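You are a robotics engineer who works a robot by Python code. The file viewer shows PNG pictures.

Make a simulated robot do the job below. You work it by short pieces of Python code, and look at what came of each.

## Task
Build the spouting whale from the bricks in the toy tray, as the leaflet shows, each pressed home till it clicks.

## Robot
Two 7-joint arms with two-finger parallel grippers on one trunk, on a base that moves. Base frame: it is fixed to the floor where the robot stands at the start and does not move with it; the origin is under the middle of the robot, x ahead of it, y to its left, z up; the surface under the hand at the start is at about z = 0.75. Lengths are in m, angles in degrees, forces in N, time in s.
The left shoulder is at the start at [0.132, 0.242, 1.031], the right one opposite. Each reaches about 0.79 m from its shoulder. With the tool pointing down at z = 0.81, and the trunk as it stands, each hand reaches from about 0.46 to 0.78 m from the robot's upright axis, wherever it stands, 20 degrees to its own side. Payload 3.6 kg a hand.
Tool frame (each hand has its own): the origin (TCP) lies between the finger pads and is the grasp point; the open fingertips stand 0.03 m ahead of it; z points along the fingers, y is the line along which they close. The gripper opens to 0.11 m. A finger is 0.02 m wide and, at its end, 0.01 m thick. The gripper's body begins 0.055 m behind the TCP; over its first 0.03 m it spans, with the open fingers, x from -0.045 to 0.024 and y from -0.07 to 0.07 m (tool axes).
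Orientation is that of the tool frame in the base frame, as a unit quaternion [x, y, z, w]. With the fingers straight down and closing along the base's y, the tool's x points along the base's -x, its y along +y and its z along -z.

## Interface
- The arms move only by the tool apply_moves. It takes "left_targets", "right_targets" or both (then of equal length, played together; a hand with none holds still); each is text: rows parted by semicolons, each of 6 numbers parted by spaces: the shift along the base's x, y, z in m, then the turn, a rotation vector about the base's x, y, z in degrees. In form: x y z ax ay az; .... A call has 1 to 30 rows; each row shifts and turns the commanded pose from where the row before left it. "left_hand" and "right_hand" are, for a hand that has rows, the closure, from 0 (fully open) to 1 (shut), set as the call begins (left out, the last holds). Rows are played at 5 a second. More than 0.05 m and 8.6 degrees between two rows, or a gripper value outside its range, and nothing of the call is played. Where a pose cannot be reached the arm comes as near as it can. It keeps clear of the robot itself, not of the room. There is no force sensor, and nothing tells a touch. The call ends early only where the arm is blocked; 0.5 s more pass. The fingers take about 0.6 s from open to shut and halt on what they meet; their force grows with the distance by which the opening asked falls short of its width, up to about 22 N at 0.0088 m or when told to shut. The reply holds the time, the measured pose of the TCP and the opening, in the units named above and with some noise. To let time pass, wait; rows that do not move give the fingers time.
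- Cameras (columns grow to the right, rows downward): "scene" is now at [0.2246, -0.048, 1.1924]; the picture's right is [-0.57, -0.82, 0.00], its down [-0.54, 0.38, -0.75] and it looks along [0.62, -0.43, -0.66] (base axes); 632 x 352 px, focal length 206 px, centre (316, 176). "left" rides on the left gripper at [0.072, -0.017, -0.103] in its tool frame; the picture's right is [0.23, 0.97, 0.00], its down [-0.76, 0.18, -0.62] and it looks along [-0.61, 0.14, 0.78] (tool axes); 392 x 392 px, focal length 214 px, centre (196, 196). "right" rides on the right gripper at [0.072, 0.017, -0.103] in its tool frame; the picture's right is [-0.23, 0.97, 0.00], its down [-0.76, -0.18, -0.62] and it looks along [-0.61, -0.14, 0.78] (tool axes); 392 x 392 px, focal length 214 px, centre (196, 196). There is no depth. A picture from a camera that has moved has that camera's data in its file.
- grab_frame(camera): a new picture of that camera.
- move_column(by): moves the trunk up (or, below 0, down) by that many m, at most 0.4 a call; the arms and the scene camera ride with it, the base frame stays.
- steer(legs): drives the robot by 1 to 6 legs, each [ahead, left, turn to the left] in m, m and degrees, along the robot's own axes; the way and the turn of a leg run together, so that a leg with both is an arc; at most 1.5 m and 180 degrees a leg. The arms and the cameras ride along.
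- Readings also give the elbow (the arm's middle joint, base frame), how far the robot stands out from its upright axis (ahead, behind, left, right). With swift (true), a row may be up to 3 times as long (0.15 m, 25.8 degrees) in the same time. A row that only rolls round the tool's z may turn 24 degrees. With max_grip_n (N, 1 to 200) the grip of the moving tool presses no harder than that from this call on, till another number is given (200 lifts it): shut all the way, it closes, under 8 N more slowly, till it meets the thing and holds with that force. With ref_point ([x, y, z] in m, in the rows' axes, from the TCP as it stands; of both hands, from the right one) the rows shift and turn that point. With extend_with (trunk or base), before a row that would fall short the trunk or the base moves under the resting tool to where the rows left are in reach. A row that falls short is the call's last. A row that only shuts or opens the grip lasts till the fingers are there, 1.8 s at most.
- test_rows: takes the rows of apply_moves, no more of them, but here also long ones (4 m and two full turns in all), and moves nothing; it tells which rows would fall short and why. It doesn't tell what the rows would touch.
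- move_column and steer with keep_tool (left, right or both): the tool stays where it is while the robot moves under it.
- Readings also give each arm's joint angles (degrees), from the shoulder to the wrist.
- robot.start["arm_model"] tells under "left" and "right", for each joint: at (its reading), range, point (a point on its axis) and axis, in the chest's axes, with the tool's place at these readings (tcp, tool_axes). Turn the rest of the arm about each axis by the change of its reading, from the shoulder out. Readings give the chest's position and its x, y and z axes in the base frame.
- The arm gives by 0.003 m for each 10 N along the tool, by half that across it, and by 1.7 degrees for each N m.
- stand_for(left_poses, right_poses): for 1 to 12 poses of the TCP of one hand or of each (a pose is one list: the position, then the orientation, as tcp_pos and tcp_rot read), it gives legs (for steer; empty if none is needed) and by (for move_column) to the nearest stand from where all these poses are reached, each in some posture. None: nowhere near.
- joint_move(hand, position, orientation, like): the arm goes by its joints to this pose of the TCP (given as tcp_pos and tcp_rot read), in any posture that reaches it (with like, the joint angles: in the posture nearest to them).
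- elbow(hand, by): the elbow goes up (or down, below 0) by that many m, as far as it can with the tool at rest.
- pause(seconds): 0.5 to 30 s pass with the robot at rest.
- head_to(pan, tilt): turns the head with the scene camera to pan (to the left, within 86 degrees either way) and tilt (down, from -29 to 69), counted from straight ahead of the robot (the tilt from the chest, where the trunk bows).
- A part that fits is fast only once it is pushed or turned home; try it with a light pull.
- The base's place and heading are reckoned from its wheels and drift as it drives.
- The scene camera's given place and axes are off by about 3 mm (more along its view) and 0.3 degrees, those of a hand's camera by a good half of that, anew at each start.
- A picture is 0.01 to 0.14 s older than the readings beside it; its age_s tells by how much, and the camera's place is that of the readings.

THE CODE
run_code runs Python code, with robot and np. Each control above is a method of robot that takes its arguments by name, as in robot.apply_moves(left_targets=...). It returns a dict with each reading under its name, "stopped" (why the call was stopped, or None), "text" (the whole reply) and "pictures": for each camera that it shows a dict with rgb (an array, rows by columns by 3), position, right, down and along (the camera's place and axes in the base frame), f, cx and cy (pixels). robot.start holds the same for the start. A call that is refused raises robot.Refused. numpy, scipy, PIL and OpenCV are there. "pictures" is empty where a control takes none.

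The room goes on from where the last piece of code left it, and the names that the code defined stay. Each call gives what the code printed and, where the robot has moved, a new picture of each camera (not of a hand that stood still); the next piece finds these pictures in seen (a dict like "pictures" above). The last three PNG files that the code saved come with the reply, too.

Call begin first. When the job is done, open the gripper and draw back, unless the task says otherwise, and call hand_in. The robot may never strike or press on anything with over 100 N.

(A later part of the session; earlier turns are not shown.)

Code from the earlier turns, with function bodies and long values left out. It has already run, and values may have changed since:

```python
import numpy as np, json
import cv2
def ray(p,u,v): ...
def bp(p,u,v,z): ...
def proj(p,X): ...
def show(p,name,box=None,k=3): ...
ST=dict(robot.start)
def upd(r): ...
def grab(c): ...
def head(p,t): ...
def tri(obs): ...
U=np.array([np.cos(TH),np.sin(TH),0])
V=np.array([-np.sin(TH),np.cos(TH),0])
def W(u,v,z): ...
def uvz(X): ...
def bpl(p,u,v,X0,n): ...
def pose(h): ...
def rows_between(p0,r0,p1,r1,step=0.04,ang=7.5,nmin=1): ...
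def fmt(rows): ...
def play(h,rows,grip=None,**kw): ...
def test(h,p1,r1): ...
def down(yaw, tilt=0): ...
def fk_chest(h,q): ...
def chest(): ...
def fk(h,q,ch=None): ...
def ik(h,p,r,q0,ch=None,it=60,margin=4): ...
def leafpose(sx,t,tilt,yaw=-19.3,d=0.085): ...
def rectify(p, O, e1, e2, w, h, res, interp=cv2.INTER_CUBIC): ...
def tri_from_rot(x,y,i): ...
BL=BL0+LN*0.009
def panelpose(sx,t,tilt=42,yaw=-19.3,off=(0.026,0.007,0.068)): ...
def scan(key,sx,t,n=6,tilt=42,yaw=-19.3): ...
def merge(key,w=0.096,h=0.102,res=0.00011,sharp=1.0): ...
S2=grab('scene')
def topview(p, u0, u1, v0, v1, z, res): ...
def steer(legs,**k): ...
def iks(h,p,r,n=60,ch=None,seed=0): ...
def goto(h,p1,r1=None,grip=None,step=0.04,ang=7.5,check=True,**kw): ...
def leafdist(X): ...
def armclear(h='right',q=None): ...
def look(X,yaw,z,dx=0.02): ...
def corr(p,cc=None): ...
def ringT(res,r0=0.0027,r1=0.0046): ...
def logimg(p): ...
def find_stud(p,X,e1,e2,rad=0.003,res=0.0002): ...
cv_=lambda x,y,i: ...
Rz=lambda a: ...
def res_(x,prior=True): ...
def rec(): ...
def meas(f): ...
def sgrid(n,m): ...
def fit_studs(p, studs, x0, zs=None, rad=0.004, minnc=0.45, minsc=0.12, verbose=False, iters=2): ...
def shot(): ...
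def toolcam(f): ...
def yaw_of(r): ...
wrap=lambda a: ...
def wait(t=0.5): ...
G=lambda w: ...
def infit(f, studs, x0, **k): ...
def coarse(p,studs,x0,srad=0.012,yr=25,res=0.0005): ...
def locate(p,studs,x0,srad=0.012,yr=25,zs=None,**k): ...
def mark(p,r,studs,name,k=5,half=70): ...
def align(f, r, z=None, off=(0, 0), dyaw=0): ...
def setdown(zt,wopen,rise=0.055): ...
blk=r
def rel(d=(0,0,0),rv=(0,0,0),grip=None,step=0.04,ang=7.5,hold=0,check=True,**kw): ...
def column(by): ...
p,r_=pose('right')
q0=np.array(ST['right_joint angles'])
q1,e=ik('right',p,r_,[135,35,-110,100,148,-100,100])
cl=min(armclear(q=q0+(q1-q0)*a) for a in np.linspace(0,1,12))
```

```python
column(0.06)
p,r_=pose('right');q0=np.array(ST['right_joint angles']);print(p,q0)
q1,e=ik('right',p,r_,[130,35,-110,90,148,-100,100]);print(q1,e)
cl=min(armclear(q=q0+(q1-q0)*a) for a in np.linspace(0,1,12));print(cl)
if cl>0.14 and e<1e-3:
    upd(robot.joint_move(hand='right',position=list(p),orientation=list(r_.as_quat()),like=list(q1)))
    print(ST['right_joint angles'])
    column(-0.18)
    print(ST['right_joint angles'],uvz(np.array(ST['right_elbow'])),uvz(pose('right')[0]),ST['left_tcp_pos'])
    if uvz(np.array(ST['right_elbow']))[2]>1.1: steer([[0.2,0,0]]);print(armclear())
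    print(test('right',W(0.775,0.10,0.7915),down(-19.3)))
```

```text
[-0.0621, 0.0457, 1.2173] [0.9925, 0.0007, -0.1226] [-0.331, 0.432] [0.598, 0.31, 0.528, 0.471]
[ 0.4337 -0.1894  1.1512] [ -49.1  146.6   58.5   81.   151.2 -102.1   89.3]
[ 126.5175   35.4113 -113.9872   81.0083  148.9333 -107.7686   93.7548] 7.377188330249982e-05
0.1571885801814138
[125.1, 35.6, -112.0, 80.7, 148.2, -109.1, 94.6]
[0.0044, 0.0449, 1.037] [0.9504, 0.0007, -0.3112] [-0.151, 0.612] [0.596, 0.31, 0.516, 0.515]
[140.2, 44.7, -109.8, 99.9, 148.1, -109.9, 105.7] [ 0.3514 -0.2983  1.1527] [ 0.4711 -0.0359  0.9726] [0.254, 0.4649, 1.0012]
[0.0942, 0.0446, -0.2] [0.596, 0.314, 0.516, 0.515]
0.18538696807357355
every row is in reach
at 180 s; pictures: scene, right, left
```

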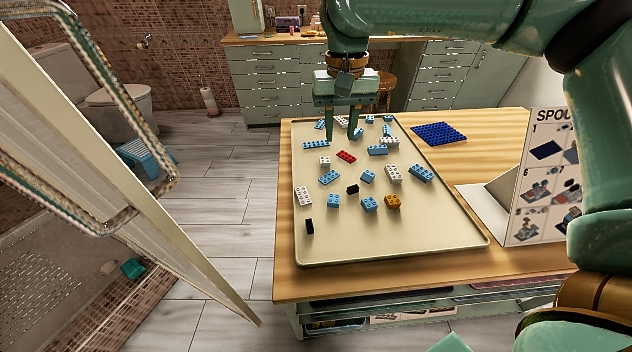

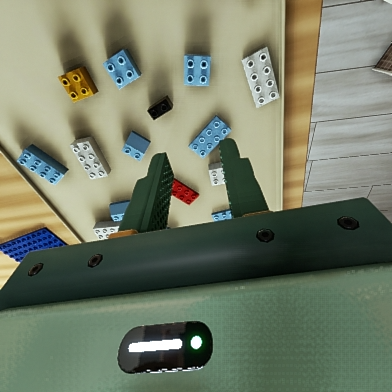

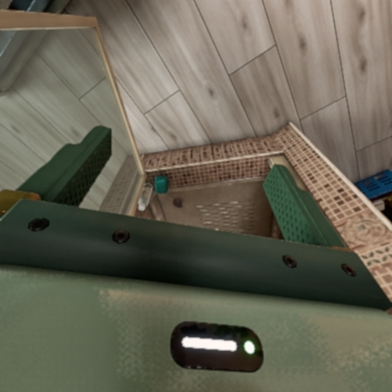

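```python
goto('right',np.r_[blk['x'][:2],0.835],down(-11.6),grip=G(0.03));wait();print(ST['right_joint angles'])
f=shot();r=locate(f,sgrid(2,1),blk['x'],srad=0.008,yr=10,zs=0.0005,verbose=True,minsc=0.03,minnc=0.3)
print(r['x'],np.degrees(r['x'][3]),r['sc']);a1=mark(f,r,sgrid(2,1),None)
assert np.linalg.norm(r['x'][:2]-blk['x'][:2])<0.007
align(f,r);align_z=0.7935-f['p'][2]
rel([0,0,align_z],step=0.012);wait();f1=shot()
rel(grip=1.0,hold=3);print(ST['right_width'])
rel([0,0,0.055],step=0.015);f2=shot()
show(np.hstack([a1]+[cv2.resize(x['rgb'][80:220,130:270],None,fx=5,fy=5,interpolation=cv2.INTER_CUBIC) for x in (f1,f2)]),'a.png',k=0.9)
```

```text
[124.9, 35.4, -110.3, 118.8, 123.2, -88.5, 117.8]
n 2 rms 0.14 sc 0.71 nc 0.55
[ 0.5649 -0.0848  0.7787 -0.2101] -12.039574775520247 0.27886033
0.0143
at 186 s; pictures: scene, right, a.png
```

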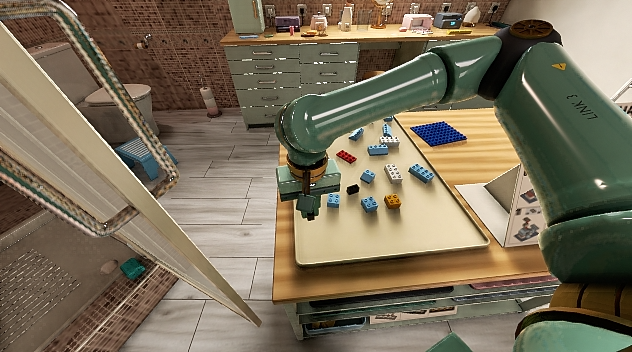

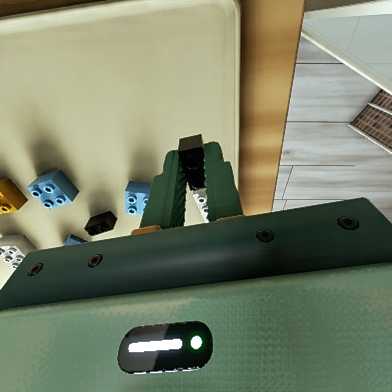

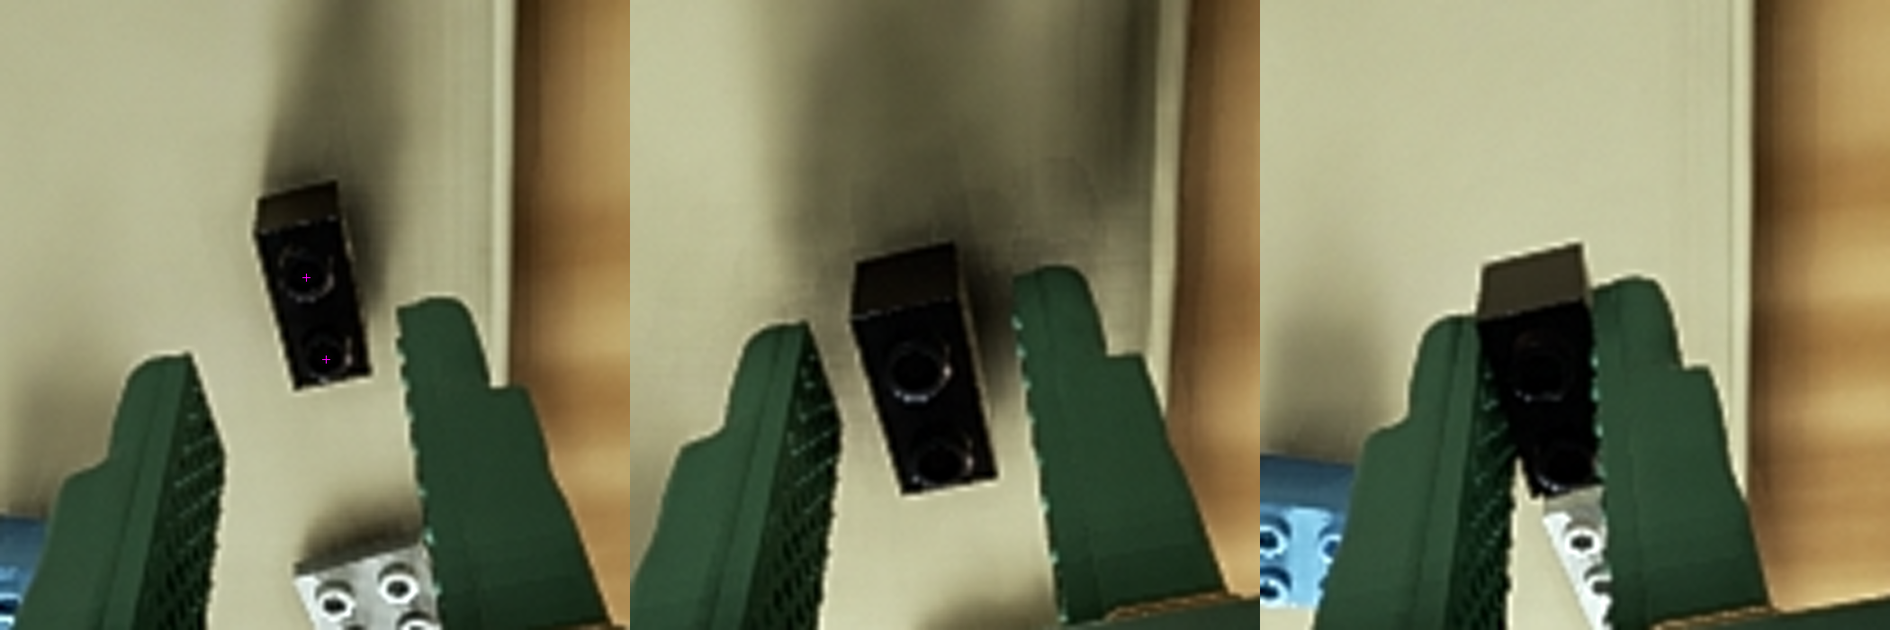

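```python
goto('right',W(0.775,0.097,0.848),down(-19.3));print(ST['right_joint angles'])
setdown(0.7935,0.028)
goto('right',W(0.70,-0.03,0.98),down(-19.3),grip=0);wait()
f=shot();show(topview(f,0.55,1.1,-0.33,0.17,0.77,0.0006),'a.png',k=1)
```

```text
[116.9, 26.4, -106.0, 64.6, 132.7, -99.1, 86.1]
at 195 s; pictures: scene, right, a.png
```

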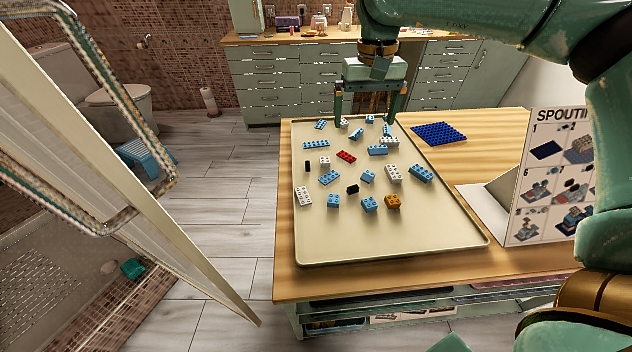

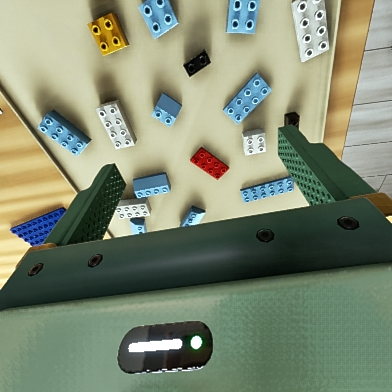

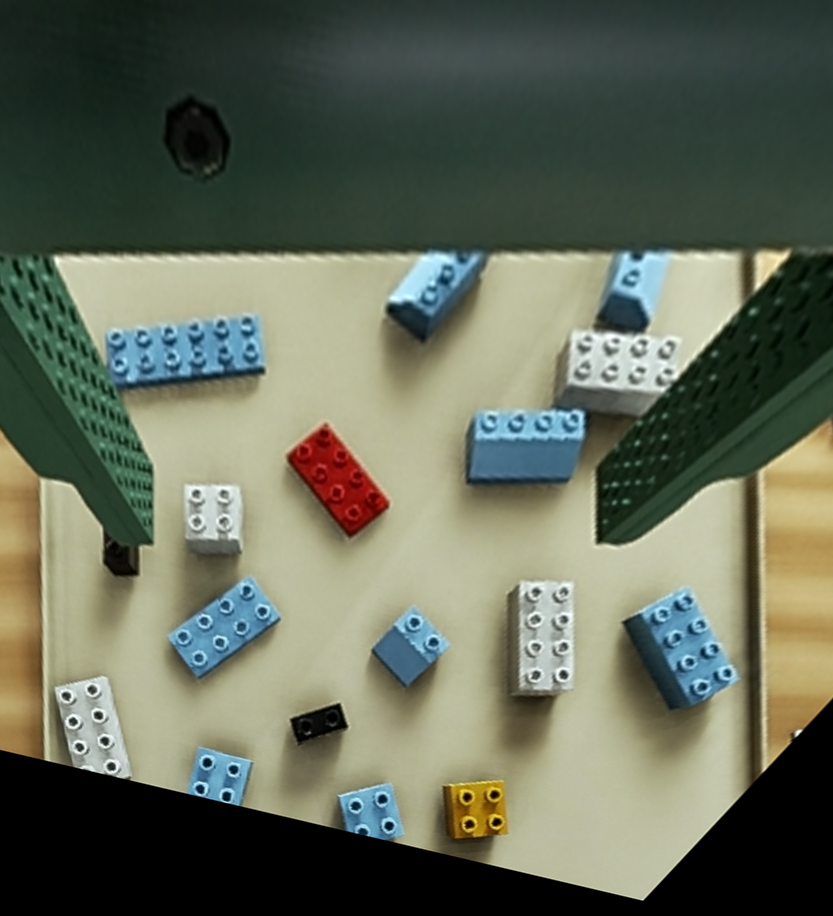

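```python
def basepose():
    x,y,h=ST['robot x, y, heading'];return np.array([x,y,0.]),h
def drive_to(u,v,h=None):
    b,hd=basepose();d=Rz(-np.radians(hd))@(W(u,v,0)-b)
    legs=[]
    if np.linalg.norm(d)>0.003: legs.append([d[0],d[1],0])
    if h is not None: legs.append([0,0,wrap(h-hd)])
    r=steer(legs);print('uv',uvz(basepose()[0]));return r
steer([[-0.17,0,0]])
column(0.16)
goto('right',pose('right')[0]+np.array([-0.1,0.1,0]),down(0));print(ST['stands out'],ST['right_joint angles'])
drive_to(-0.08,-0.65,-19.3)
head(-80,30);A1=grab('scene');head(-40,40);A2=grab('scene')
show(np.vstack([A1['rgb'],A2['rgb']]),'a.png',k=2.2)
```

```text
[-0.0793, 0.0429, 0.0] [0.61, 0.317, 0.517, 0.541]
[-0.0268, 0.0461, 1.1964] [0.9901, 0.0004, -0.1402] [-0.311, 0.452] [0.614, 0.317, 0.523, 0.503]
[0.513, 0.317, 0.524, 0.507] [128.6, 43.7, -104.8, 105.0, 148.8, -111.1, 94.9]
[-0.2877, -0.5862, -19.6] [0.513, 0.315, 0.523, 0.507]
uv [-0.0778 -0.6483  0.    ]
at 209 s; pictures: scene, right, left, a.png
```

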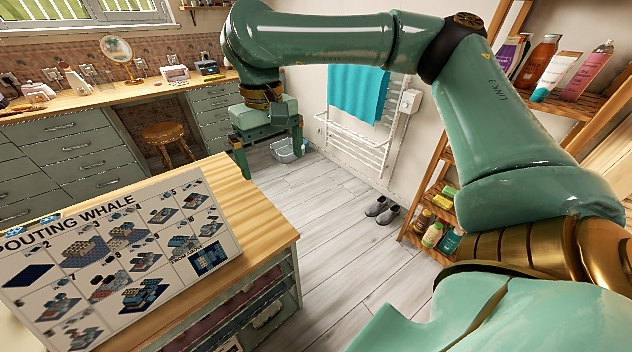

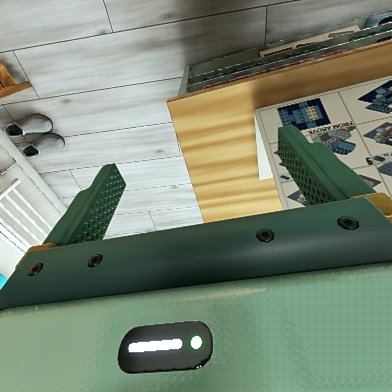

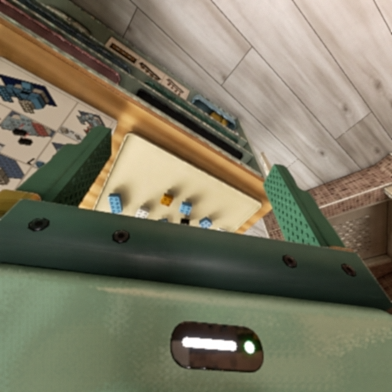

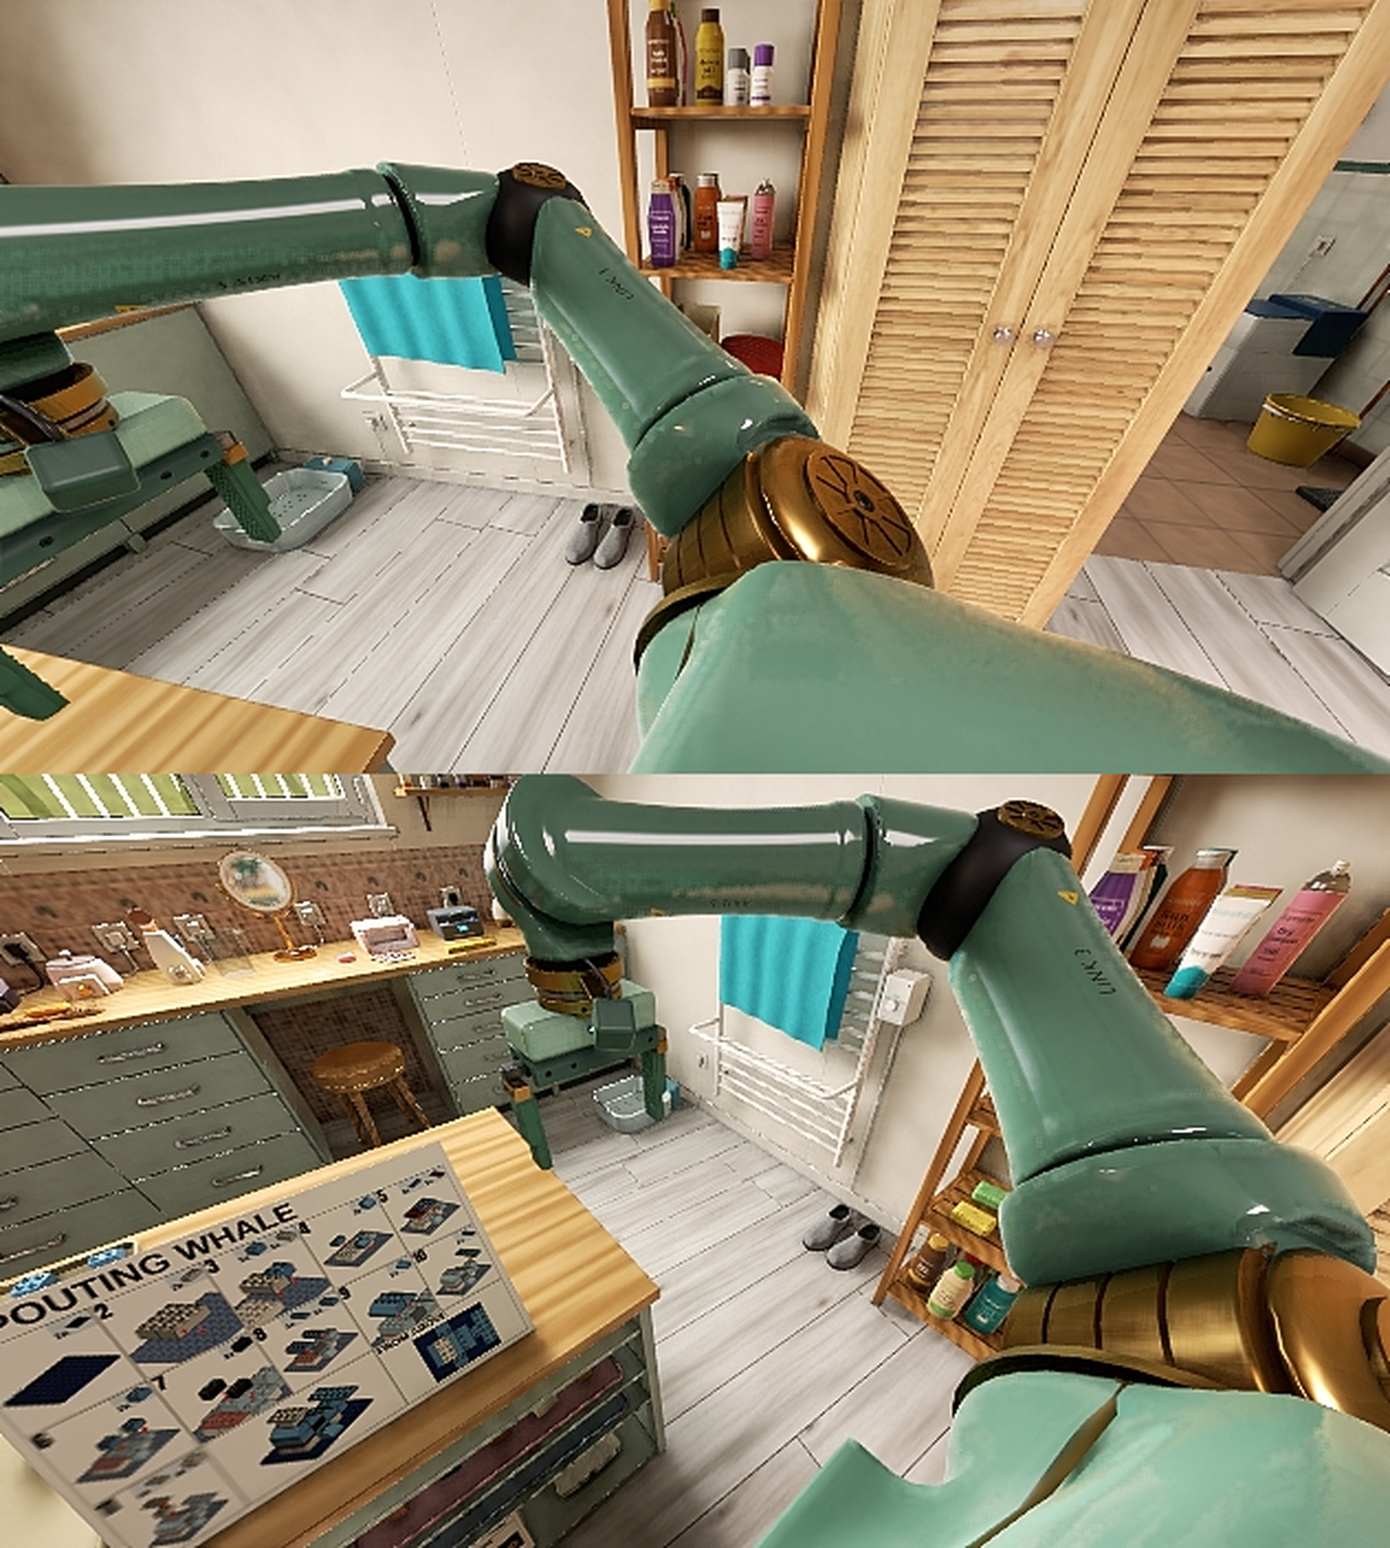

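```python
k=2.2
for n,(p,u,v,z) in dict(slipA=(A1,575,563,0),slipB=(A1,605,568,0),shelfleg=(A1,655,580,0),shelfleg2=(A2,875,1303-774,0),shelffront=(A2,1000,1365-774,0.05),wall=(A1,480,483,0),wall2=(A1,620,505,0),tub=(A1,275,552,0),tub2=(A1,345,505,0),cnt=(A1,0,635,0),tabNR=(A2,660,1292-774,0.75),tabFR=(A2,495,1105-774,0.75),tableg=(A2,662,1450-774,0)).items():
    print(n,uvz(bp(p,u/k,v/k,z)))
print('ward knobs',[uvz(x[0]) for x in [tri([(A1,(1002/k,335/k)),(S2,(1872/3,383/3))])]])
print('ward left edge',uvz(bpl(A1,835/k,440/k,W(0,-1.69,0),V)),uvz(bpl(A1,885/k,100/k,W(0,-1.69,0),V)))
print('shelf post',uvz(tri([(A1,(632/k,110/k)),(S2,(1375/3,148/3))])[0]),uvz(tri([(A1,(810/k,110/k)),(S2,(1608/3,130/3))])[0]))
print('rail',uvz(tri([(A1,(342/k,393/k)),(A2,(690/k,(1028-774)/k))])[0]))
```

```text
slipA [ 0.6276 -1.7496  0.    ]
slipB [ 0.5128 -1.7476  0.    ]
shelfleg [ 0.3235 -1.7301  0.    ]
shelfleg2 [ 0.3258 -1.7308  0.    ]
shelffront [-0.0374 -1.792   0.05  ]
wall [ 1.2129 -2.0799  0.    ]
wall2 [ 0.5571 -2.0566  0.    ]
tub [ 1.7488 -1.6052  0.    ]
tub2 [ 1.6924 -1.86    0.    ]
cnt [ 2.2881 -1.1898  0.    ]
tabNR [ 0.4065 -0.9246  0.75  ]
tabFR [ 1.0953 -0.9342  0.75  ]
tableg [ 0.4409 -0.9105  0.    ]
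ward knobs [array([-0.4567, -1.6672,  1.0131])]
ward left edge [-0.1785 -1.69    0.6999] [-0.1536 -1.69    1.414 ]
shelf post [ 0.3094 -1.7476  1.3976] [-0.0345 -1.7207  1.3973]
rail [ 1.6179 -1.9901  0.4764]
at 209 s; pictures: none, as the robot has not moved
```

```python
drive_to(-0.03,-0.9,-19.3+40)
head(86,30);A1=grab('scene');head(0,45);A2=grab('scene')
print(ST['left_tcp_pos'],ST['right_tcp_pos'])
show(A1,'a.png',k=2)
```

```text
[-0.3283, -0.8365, 20.9] [0.513, 0.313, 0.523, 0.507]
uv [-0.0334 -0.898   0.    ]
[-0.1383, -0.3141, 1.16] [0.1719, -0.8656, 1.1381]
at 217 s; pictures: scene, right, left, a.png
```

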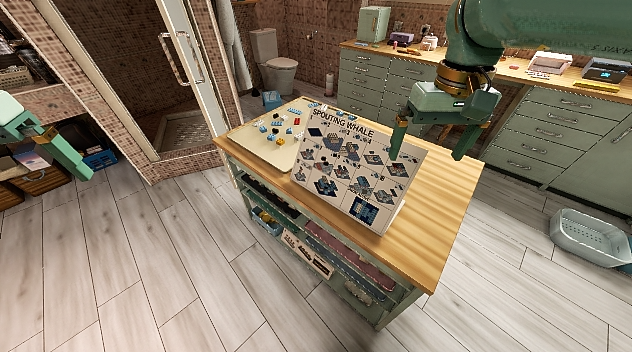

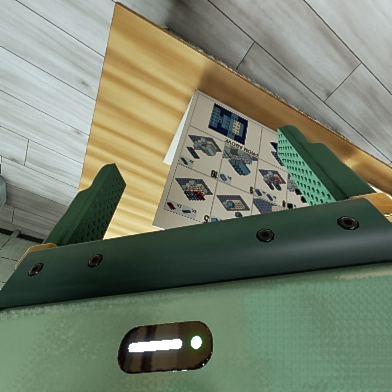

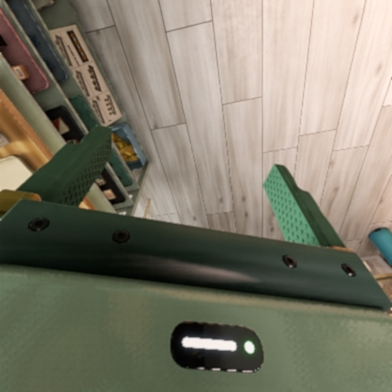

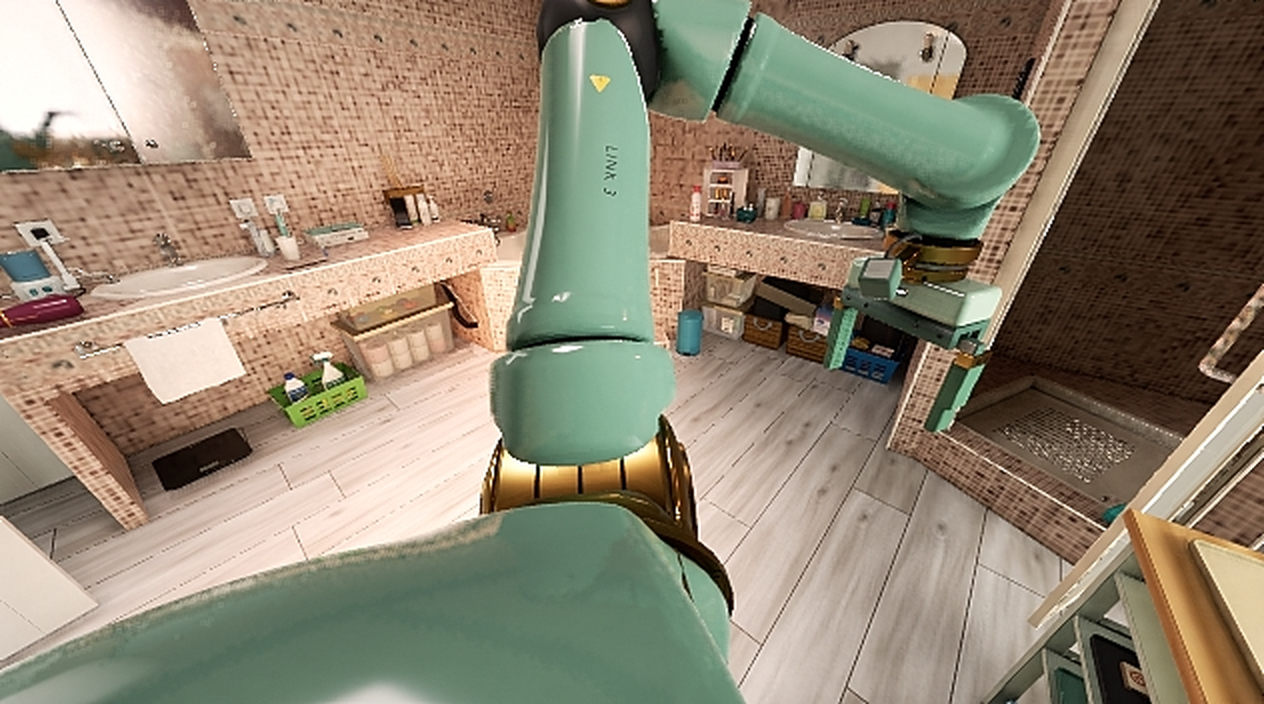

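```python
drive_to(0.0,-1.0,70.7)
drive_to(0.08,-1.265)
head(-50,55);A1=grab('scene')
im=topview(A1,0.0,1.4,-1.6,-0.4,0.75,0.0016)
for g in np.arange(-1.6,-0.4,.1): x=int((-0.4-g)/.0016);cv2.line(im,(x,0),(x,20),(255,0,0),1);cv2.putText(im,'%.1f'%g,(x,30),0,.4,(255,0,0),1)
show(im,'a.png',k=1)
```

```text
[-0.334, -0.9441, 70.5] [0.513, 0.296, 0.523, 0.507]
uv [-0.0032 -1.0014  0.    ]
[-0.3401, -1.2187, 70.6] [0.515, 0.304, 0.523, 0.507]
uv [ 0.0818 -1.2626  0.    ]
at 225 s; pictures: scene, right, left, a.png
```

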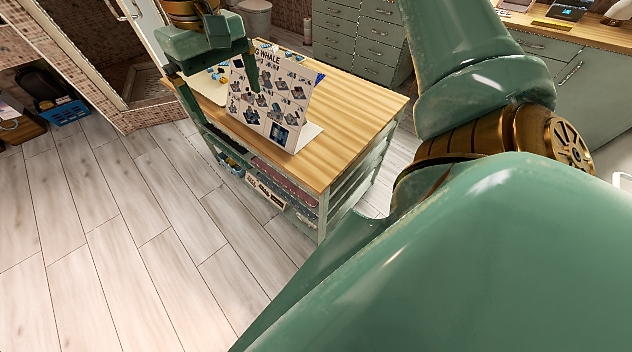

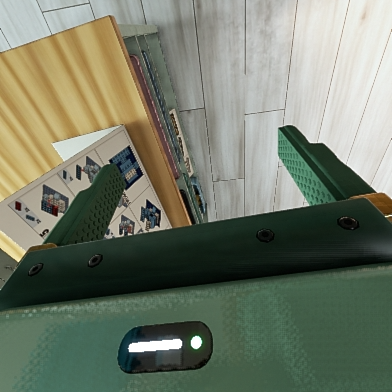

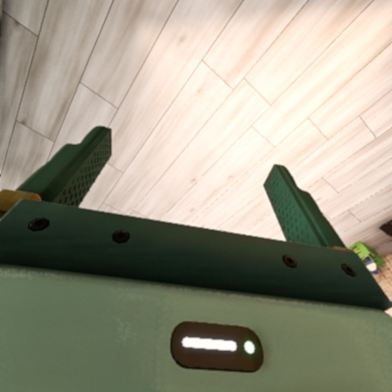

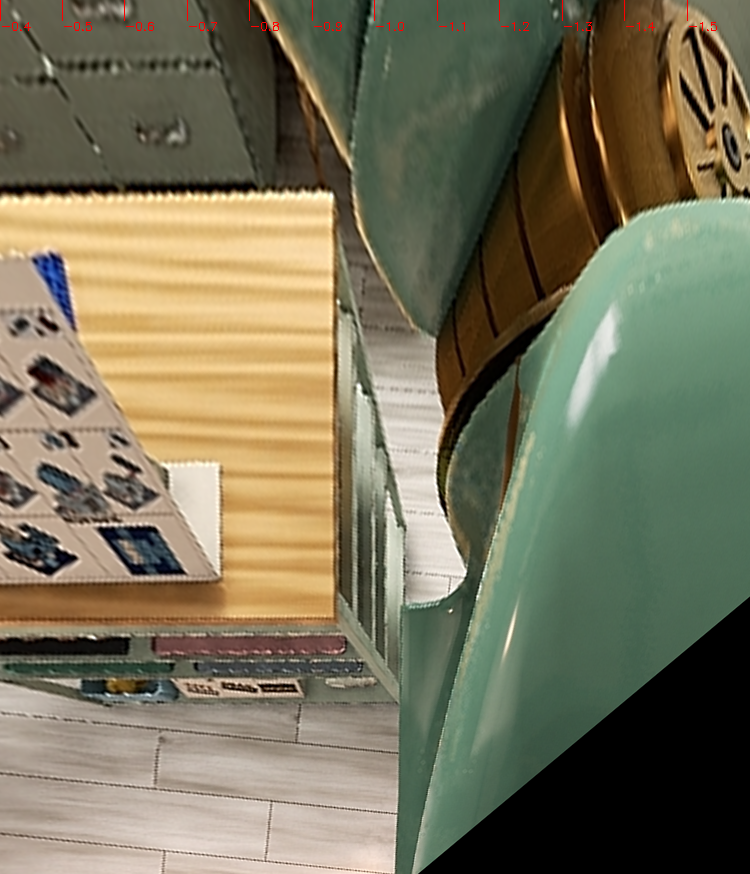

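```python
drive_to(0.8,-1.27)
drive_to(1.48,-1.25)
head(10,45);A1=grab('scene');show(A1,'a.png',k=2)
```

```text
[0.3298, -1.4644, 70.6] [0.513, 0.304, 0.523, 0.507]
uv [ 0.7953 -1.2731  0.    ]
[0.9853, -1.6817, 70.8] [0.513, 0.308, 0.521, 0.509]
uv [ 1.4858 -1.2615  0.    ]
at 235 s; pictures: scene, right, left, a.png
```

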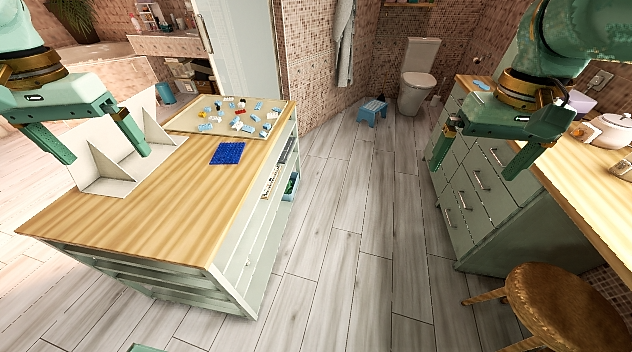

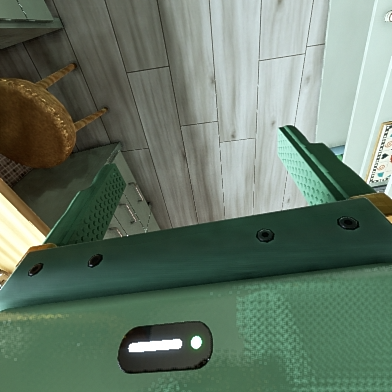

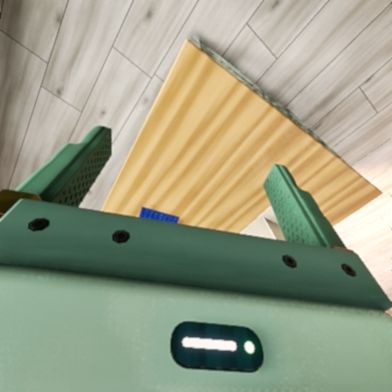

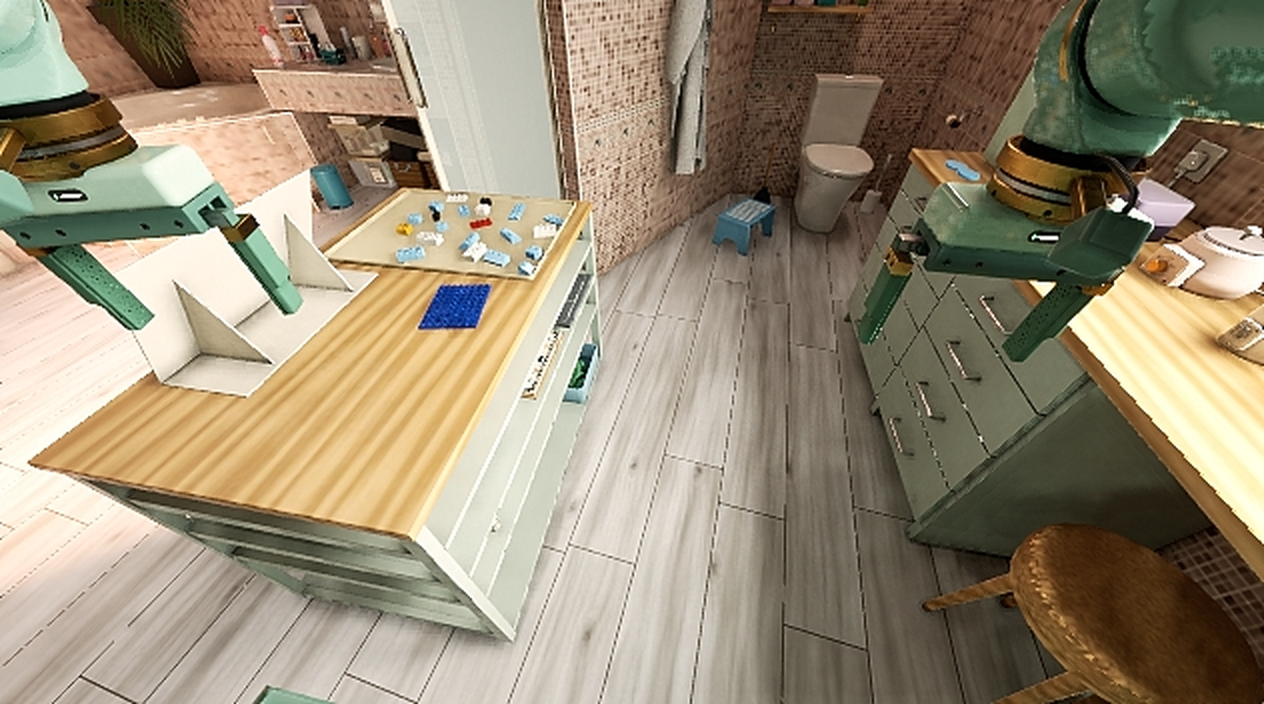

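```python
for n,(u,v,z) in dict(FR=(415,537,.75),NR=(30,461,.75),FL=(591,202,.75),NL=(400,188,.75),stool=(925,607,0),cnt=(910,535,0),cnt2=(848,318,0),leg=(512,640,0),box=(585,402,0.15)).items():
    print(n,uvz(bp(A1,u/2,v/2,z)))
drive_to(1.55,-0.40,160.7)
head(0,50);A1=grab('scene');show(A1,'a.png',k=2.5)
```

```text
FR [ 1.1286 -0.9333  0.75  ]
NR [ 0.4409 -0.9303  0.75  ]
FL [1.1177 0.1506 0.75  ]
NL [0.4408 0.1417 0.75  ]
stool [ 2.2483 -0.6468  0.    ]
cnt [ 2.2664 -0.4381  0.    ]
cnt2 [2.2788 0.6596 0.    ]
leg [ 1.1091 -0.9264  0.    ]
box [ 1.1402 -0.2059  0.15  ]
[1.3423, -0.8886, 161.2] [0.513, 0.301, 0.523, 0.507]
uv [ 1.5606 -0.395   0.    ]
at 250 s; pictures: scene, right, left, a.png
```

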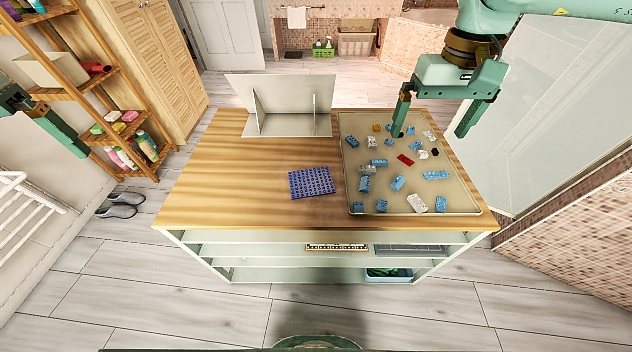

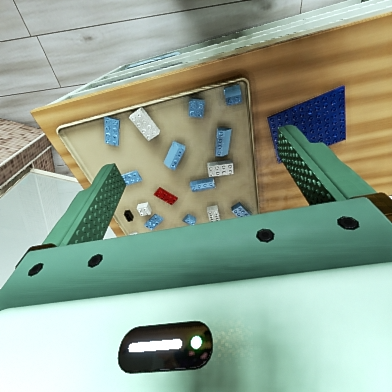

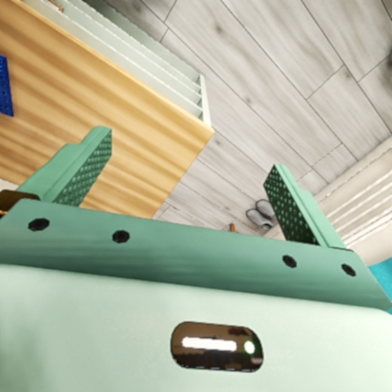

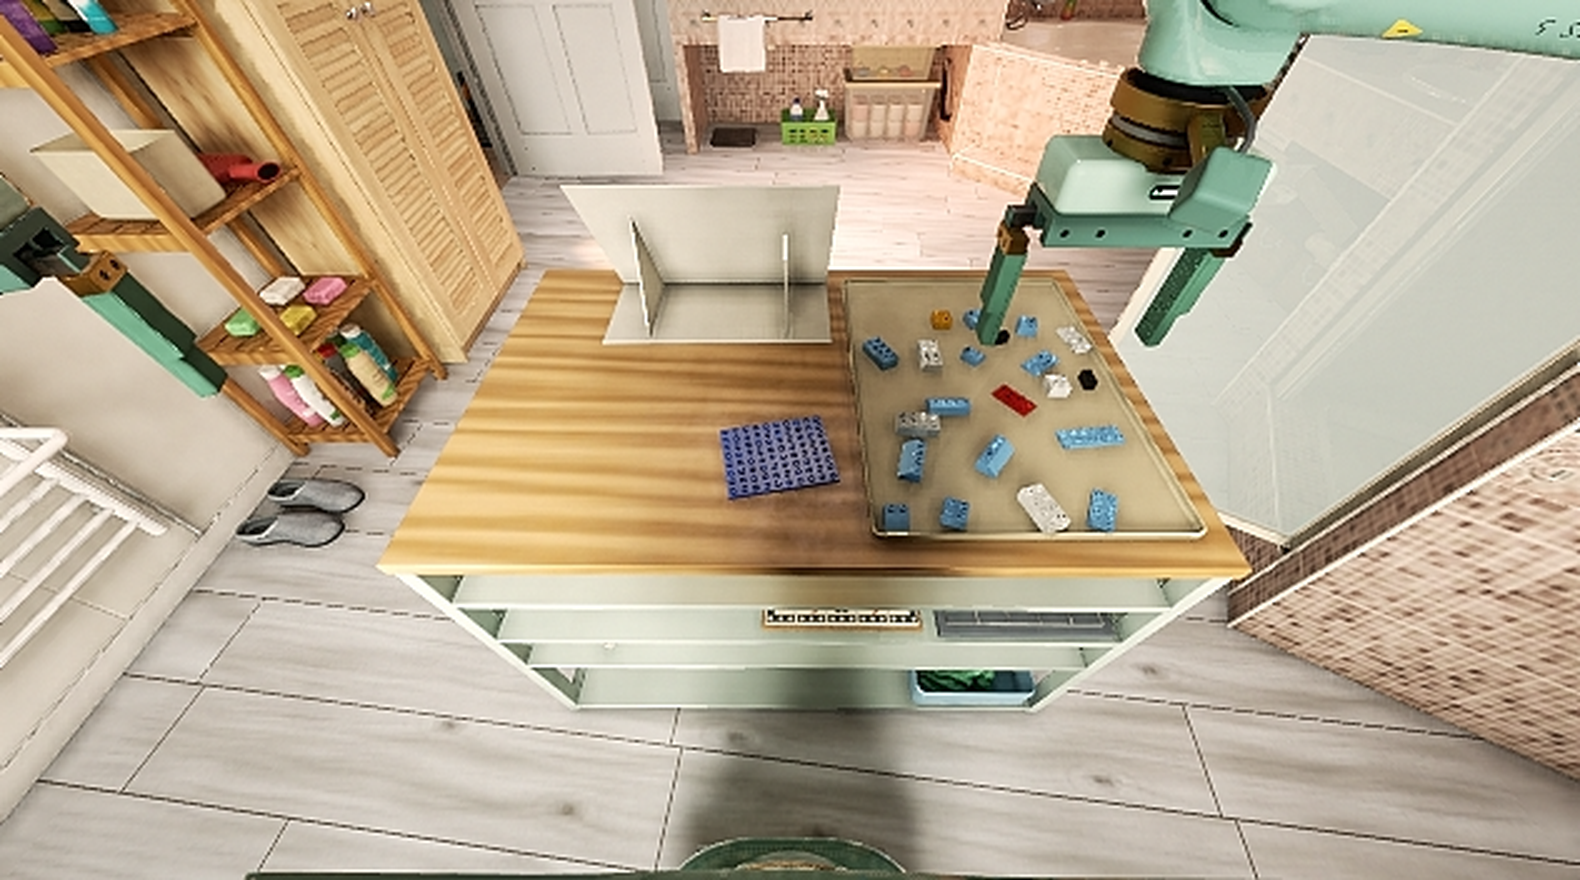

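```python
k=2.5
for n,(u,v,z) in dict(FR=(379,568,.75),FL=(1251,574,.75),NR=(546,269,.75),NL=(1066,270,.75),yellow=(941,317,.776),white22=(1057,383,.776),leafTL=(840,186,1.01),leafTR=(559,185,1.01),foot=(831,342,.753)).items():
    print(n,uvz(bp(A1,u/k,v/k,z)))
show(topview(A1,0.5,1.16,-0.6,0.2,0.77,0.0006),'a.png',k=1)
```

```text
FR [ 1.1175 -0.9119  0.75  ]
FL [1.1218 0.1755 0.75  ]
NR [ 0.4383 -0.9126  0.75  ]
NL [0.4382 0.1797 0.75  ]
yellow [ 0.6358 -0.125   0.776 ]
white22 [0.8077 0.0283 0.776 ]
leafTL [ 0.6399 -0.3258  1.01  ]
leafTR [ 0.6382 -0.7372  1.01  ]
foot [ 0.6788 -0.3251  0.753 ]
at 250 s; pictures: a.png
```

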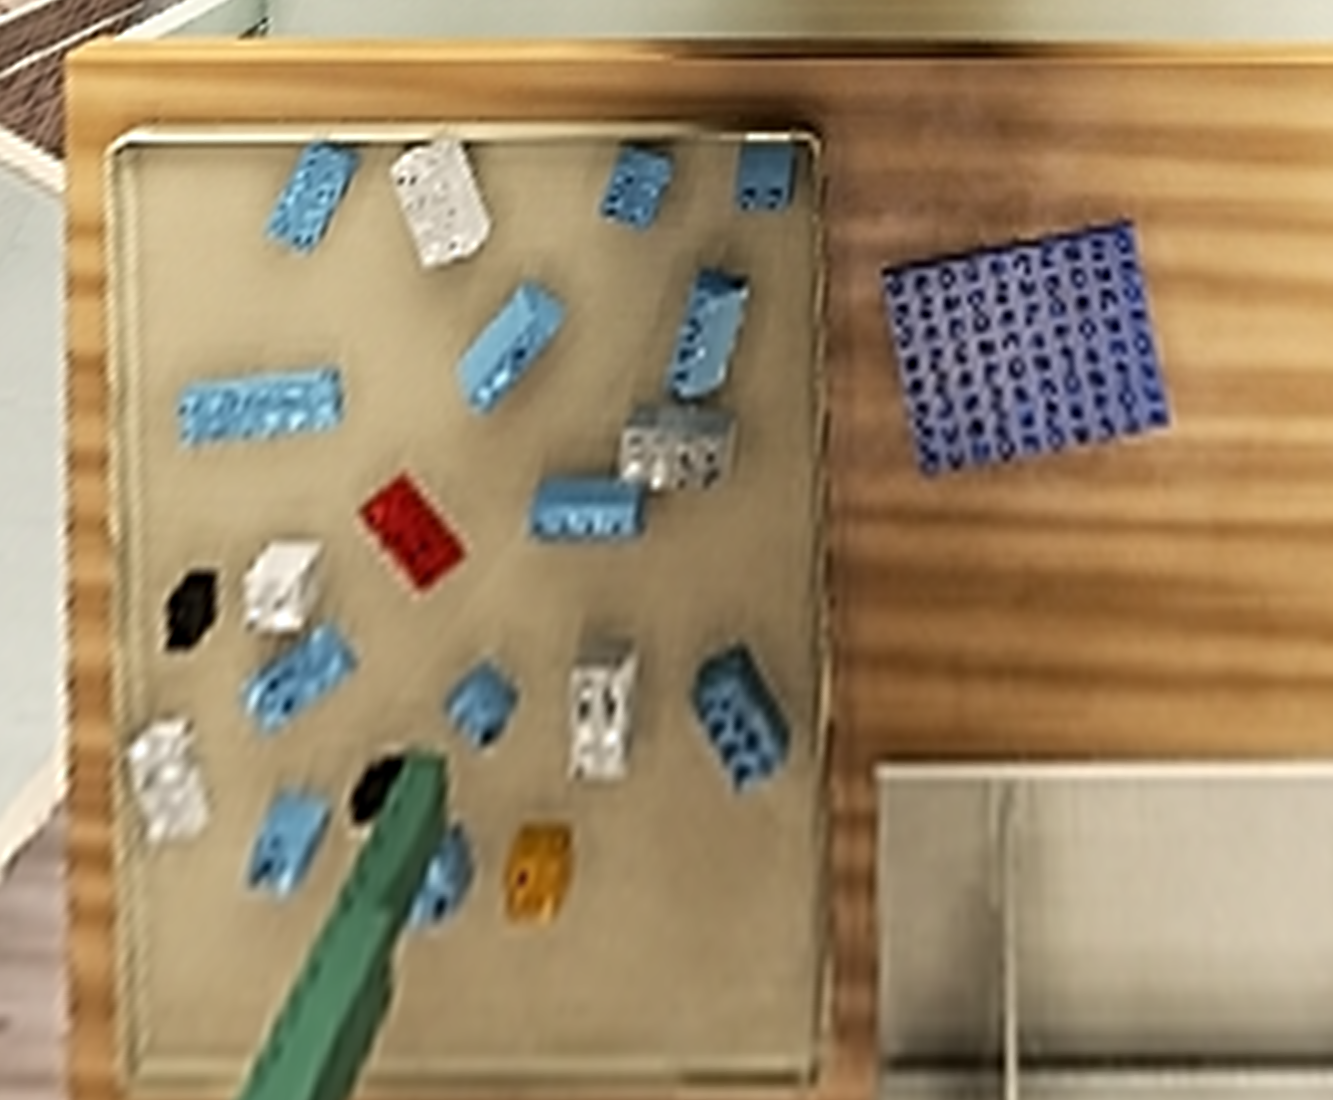

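```python
BL=BL+U*0.02
drive_to(1.46,-0.36,170.7)
column(-0.14)
print(uvz(pose('right')[0]),uvz(pose('left')[0]),ST['right_joint angles'])
PC=W(0.95,-0.415,0.76)
YP=-19.3+11+180   # tool yaw looking across the plate's short side
goto('right',np.r_[PC[:2],0.9]+W(-0.02,0,0),down(YP));wait();print(ST['right_joint angles'])
f=shot();show(f,'a.png',(60,0,330,240),4)
```

```text
[1.2644, -0.8206, 170.5] [0.513, 0.301, 0.523, 0.508]
uv [ 1.4646 -0.3566  0.    ]
[1.1552, -0.8067, 1.0569] [-0.9445, 0.1589, -0.2875] [-0.17, 0.594] [0.512, 0.301, 0.517, 0.524]
[ 0.9734 -0.2369  0.9988] [ 1.1751 -0.8358  1.0201] [143.7, 48.0, -107.6, 117.1, 150.6, -107.8, 99.5]
[124.8, 15.6, -106.3, 92.2, 135.8, -94.3, 99.5]
at 257 s; pictures: scene, right, left, a.png
```

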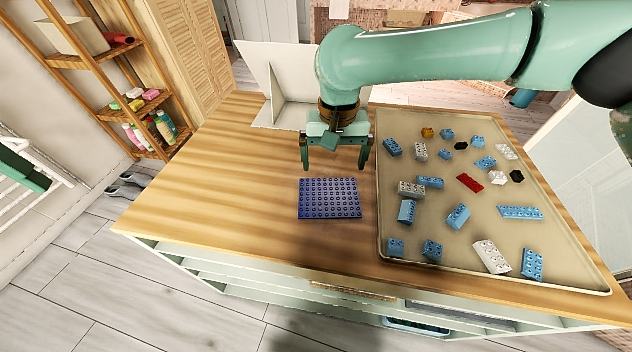

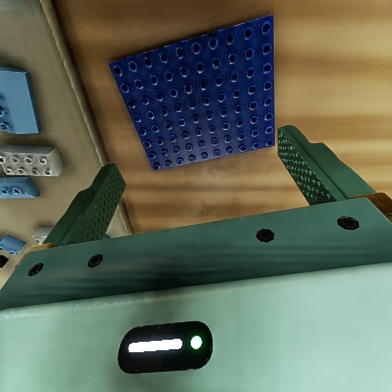

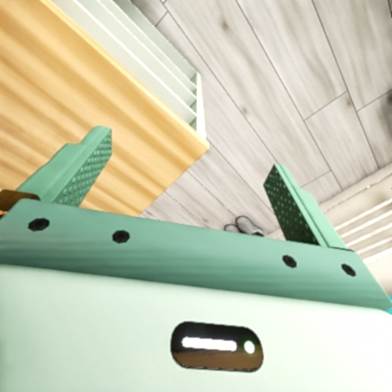

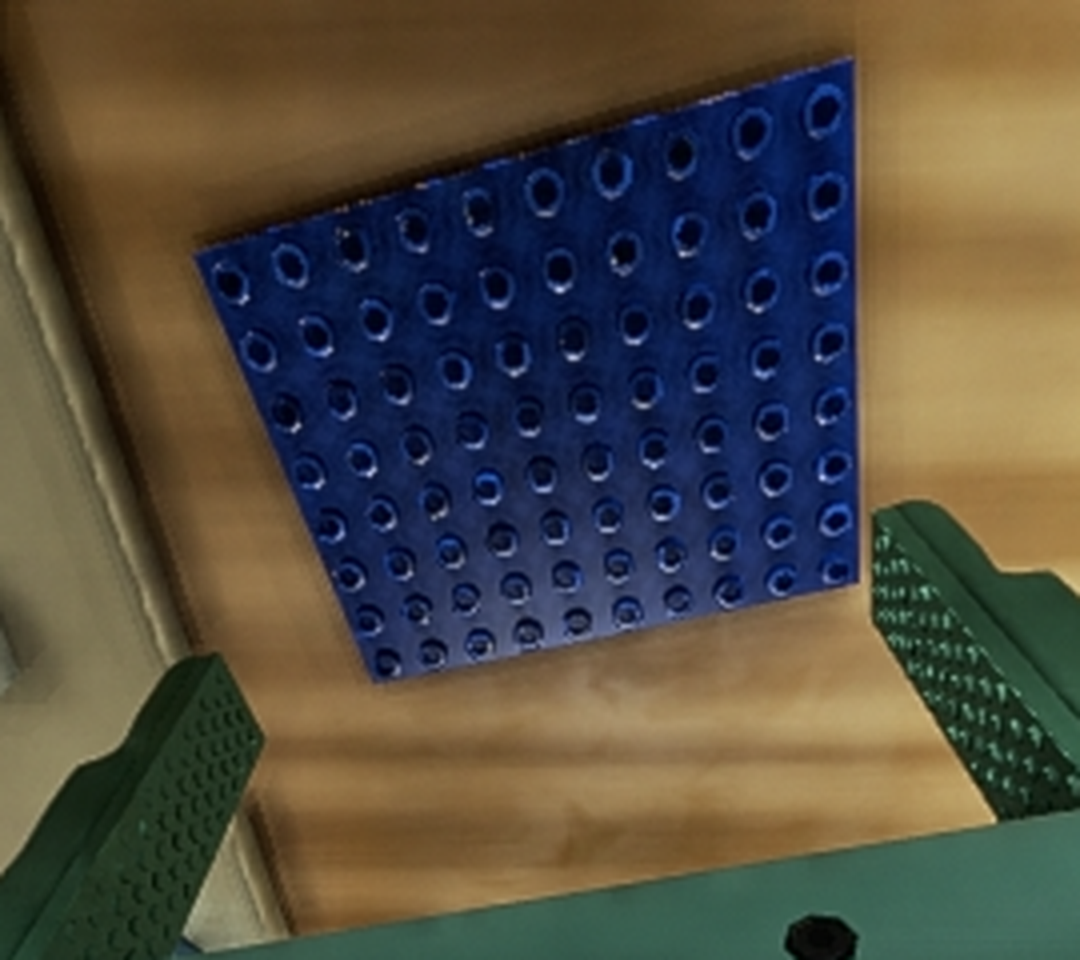

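```python
def feat(p,col):
    k='F'+col
    if k not in p:
        a=p['rgb'].astype(np.float32)
        if col=='navy': p[k]=np.log(np.clip(a[...,2]-a[...,0],0,None)+12)
        elif col=='navy2': p[k]=np.log(a[...,2]+12)
        elif col=='navy3': p[k]=np.log(np.clip(a[...,2]-0.6*a[...,0],0,None)+12)
        elif col=='red': p[k]=np.log(a[...,0]+12)
        else: p[k]=np.log(a.mean(2)+12)
    return p[k]
c=[bp(f,60+u/4,v/4,0.757) for u,v in [(195,257),(853,58),(858,583),(373,684)]]
ctrP=np.mean(c,0);d=(c[1]+c[2]-c[0]-c[3])/2;print(ctrP,np.linalg.norm(d),np.degrees(np.arctan2(d[1],d[0])),np.linalg.norm(c[3]-c[0]))
xP=np.r_[ctrP[:2],0.761,np.arctan2(d[1],d[0])]
for col in('grey','navy','navy2','navy3'):
    q=dict(f);q['L']=feat(f,col)
    r=fit_studs(q,sgrid(10,8),xP,verbose=True,minnc=0.35,iters=3);print(col,r['x']*1000)
show(np.hstack([np.clip((feat(f,c)[10:180,100:280]-2.4)*90,0,255).astype(np.uint8) for c in('navy','navy2','grey')]),'a.png',k=3.5)
```

```text
[ 0.7418 -0.7031  0.757 ] 0.15829010425864593 -97.97740924972759 0.12618719978595844
n 77 rms 0.20 sc 0.74 nc 0.70
grey [  741.6008  -703.2574   760.7076 -1711.9447]
n 69 rms 0.35 sc 0.34 nc 0.65
navy [  741.6284  -703.3132   760.5321 -1711.2157]
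n 78 rms 0.18 sc 0.59 nc 0.72
navy2 [  741.5988  -703.2596   760.6808 -1711.888 ]
n 76 rms 0.17 sc 0.45 nc 0.73
navy3 [  741.5959  -703.2677   760.5998 -1711.8079]
at 257 s; pictures: a.png
```

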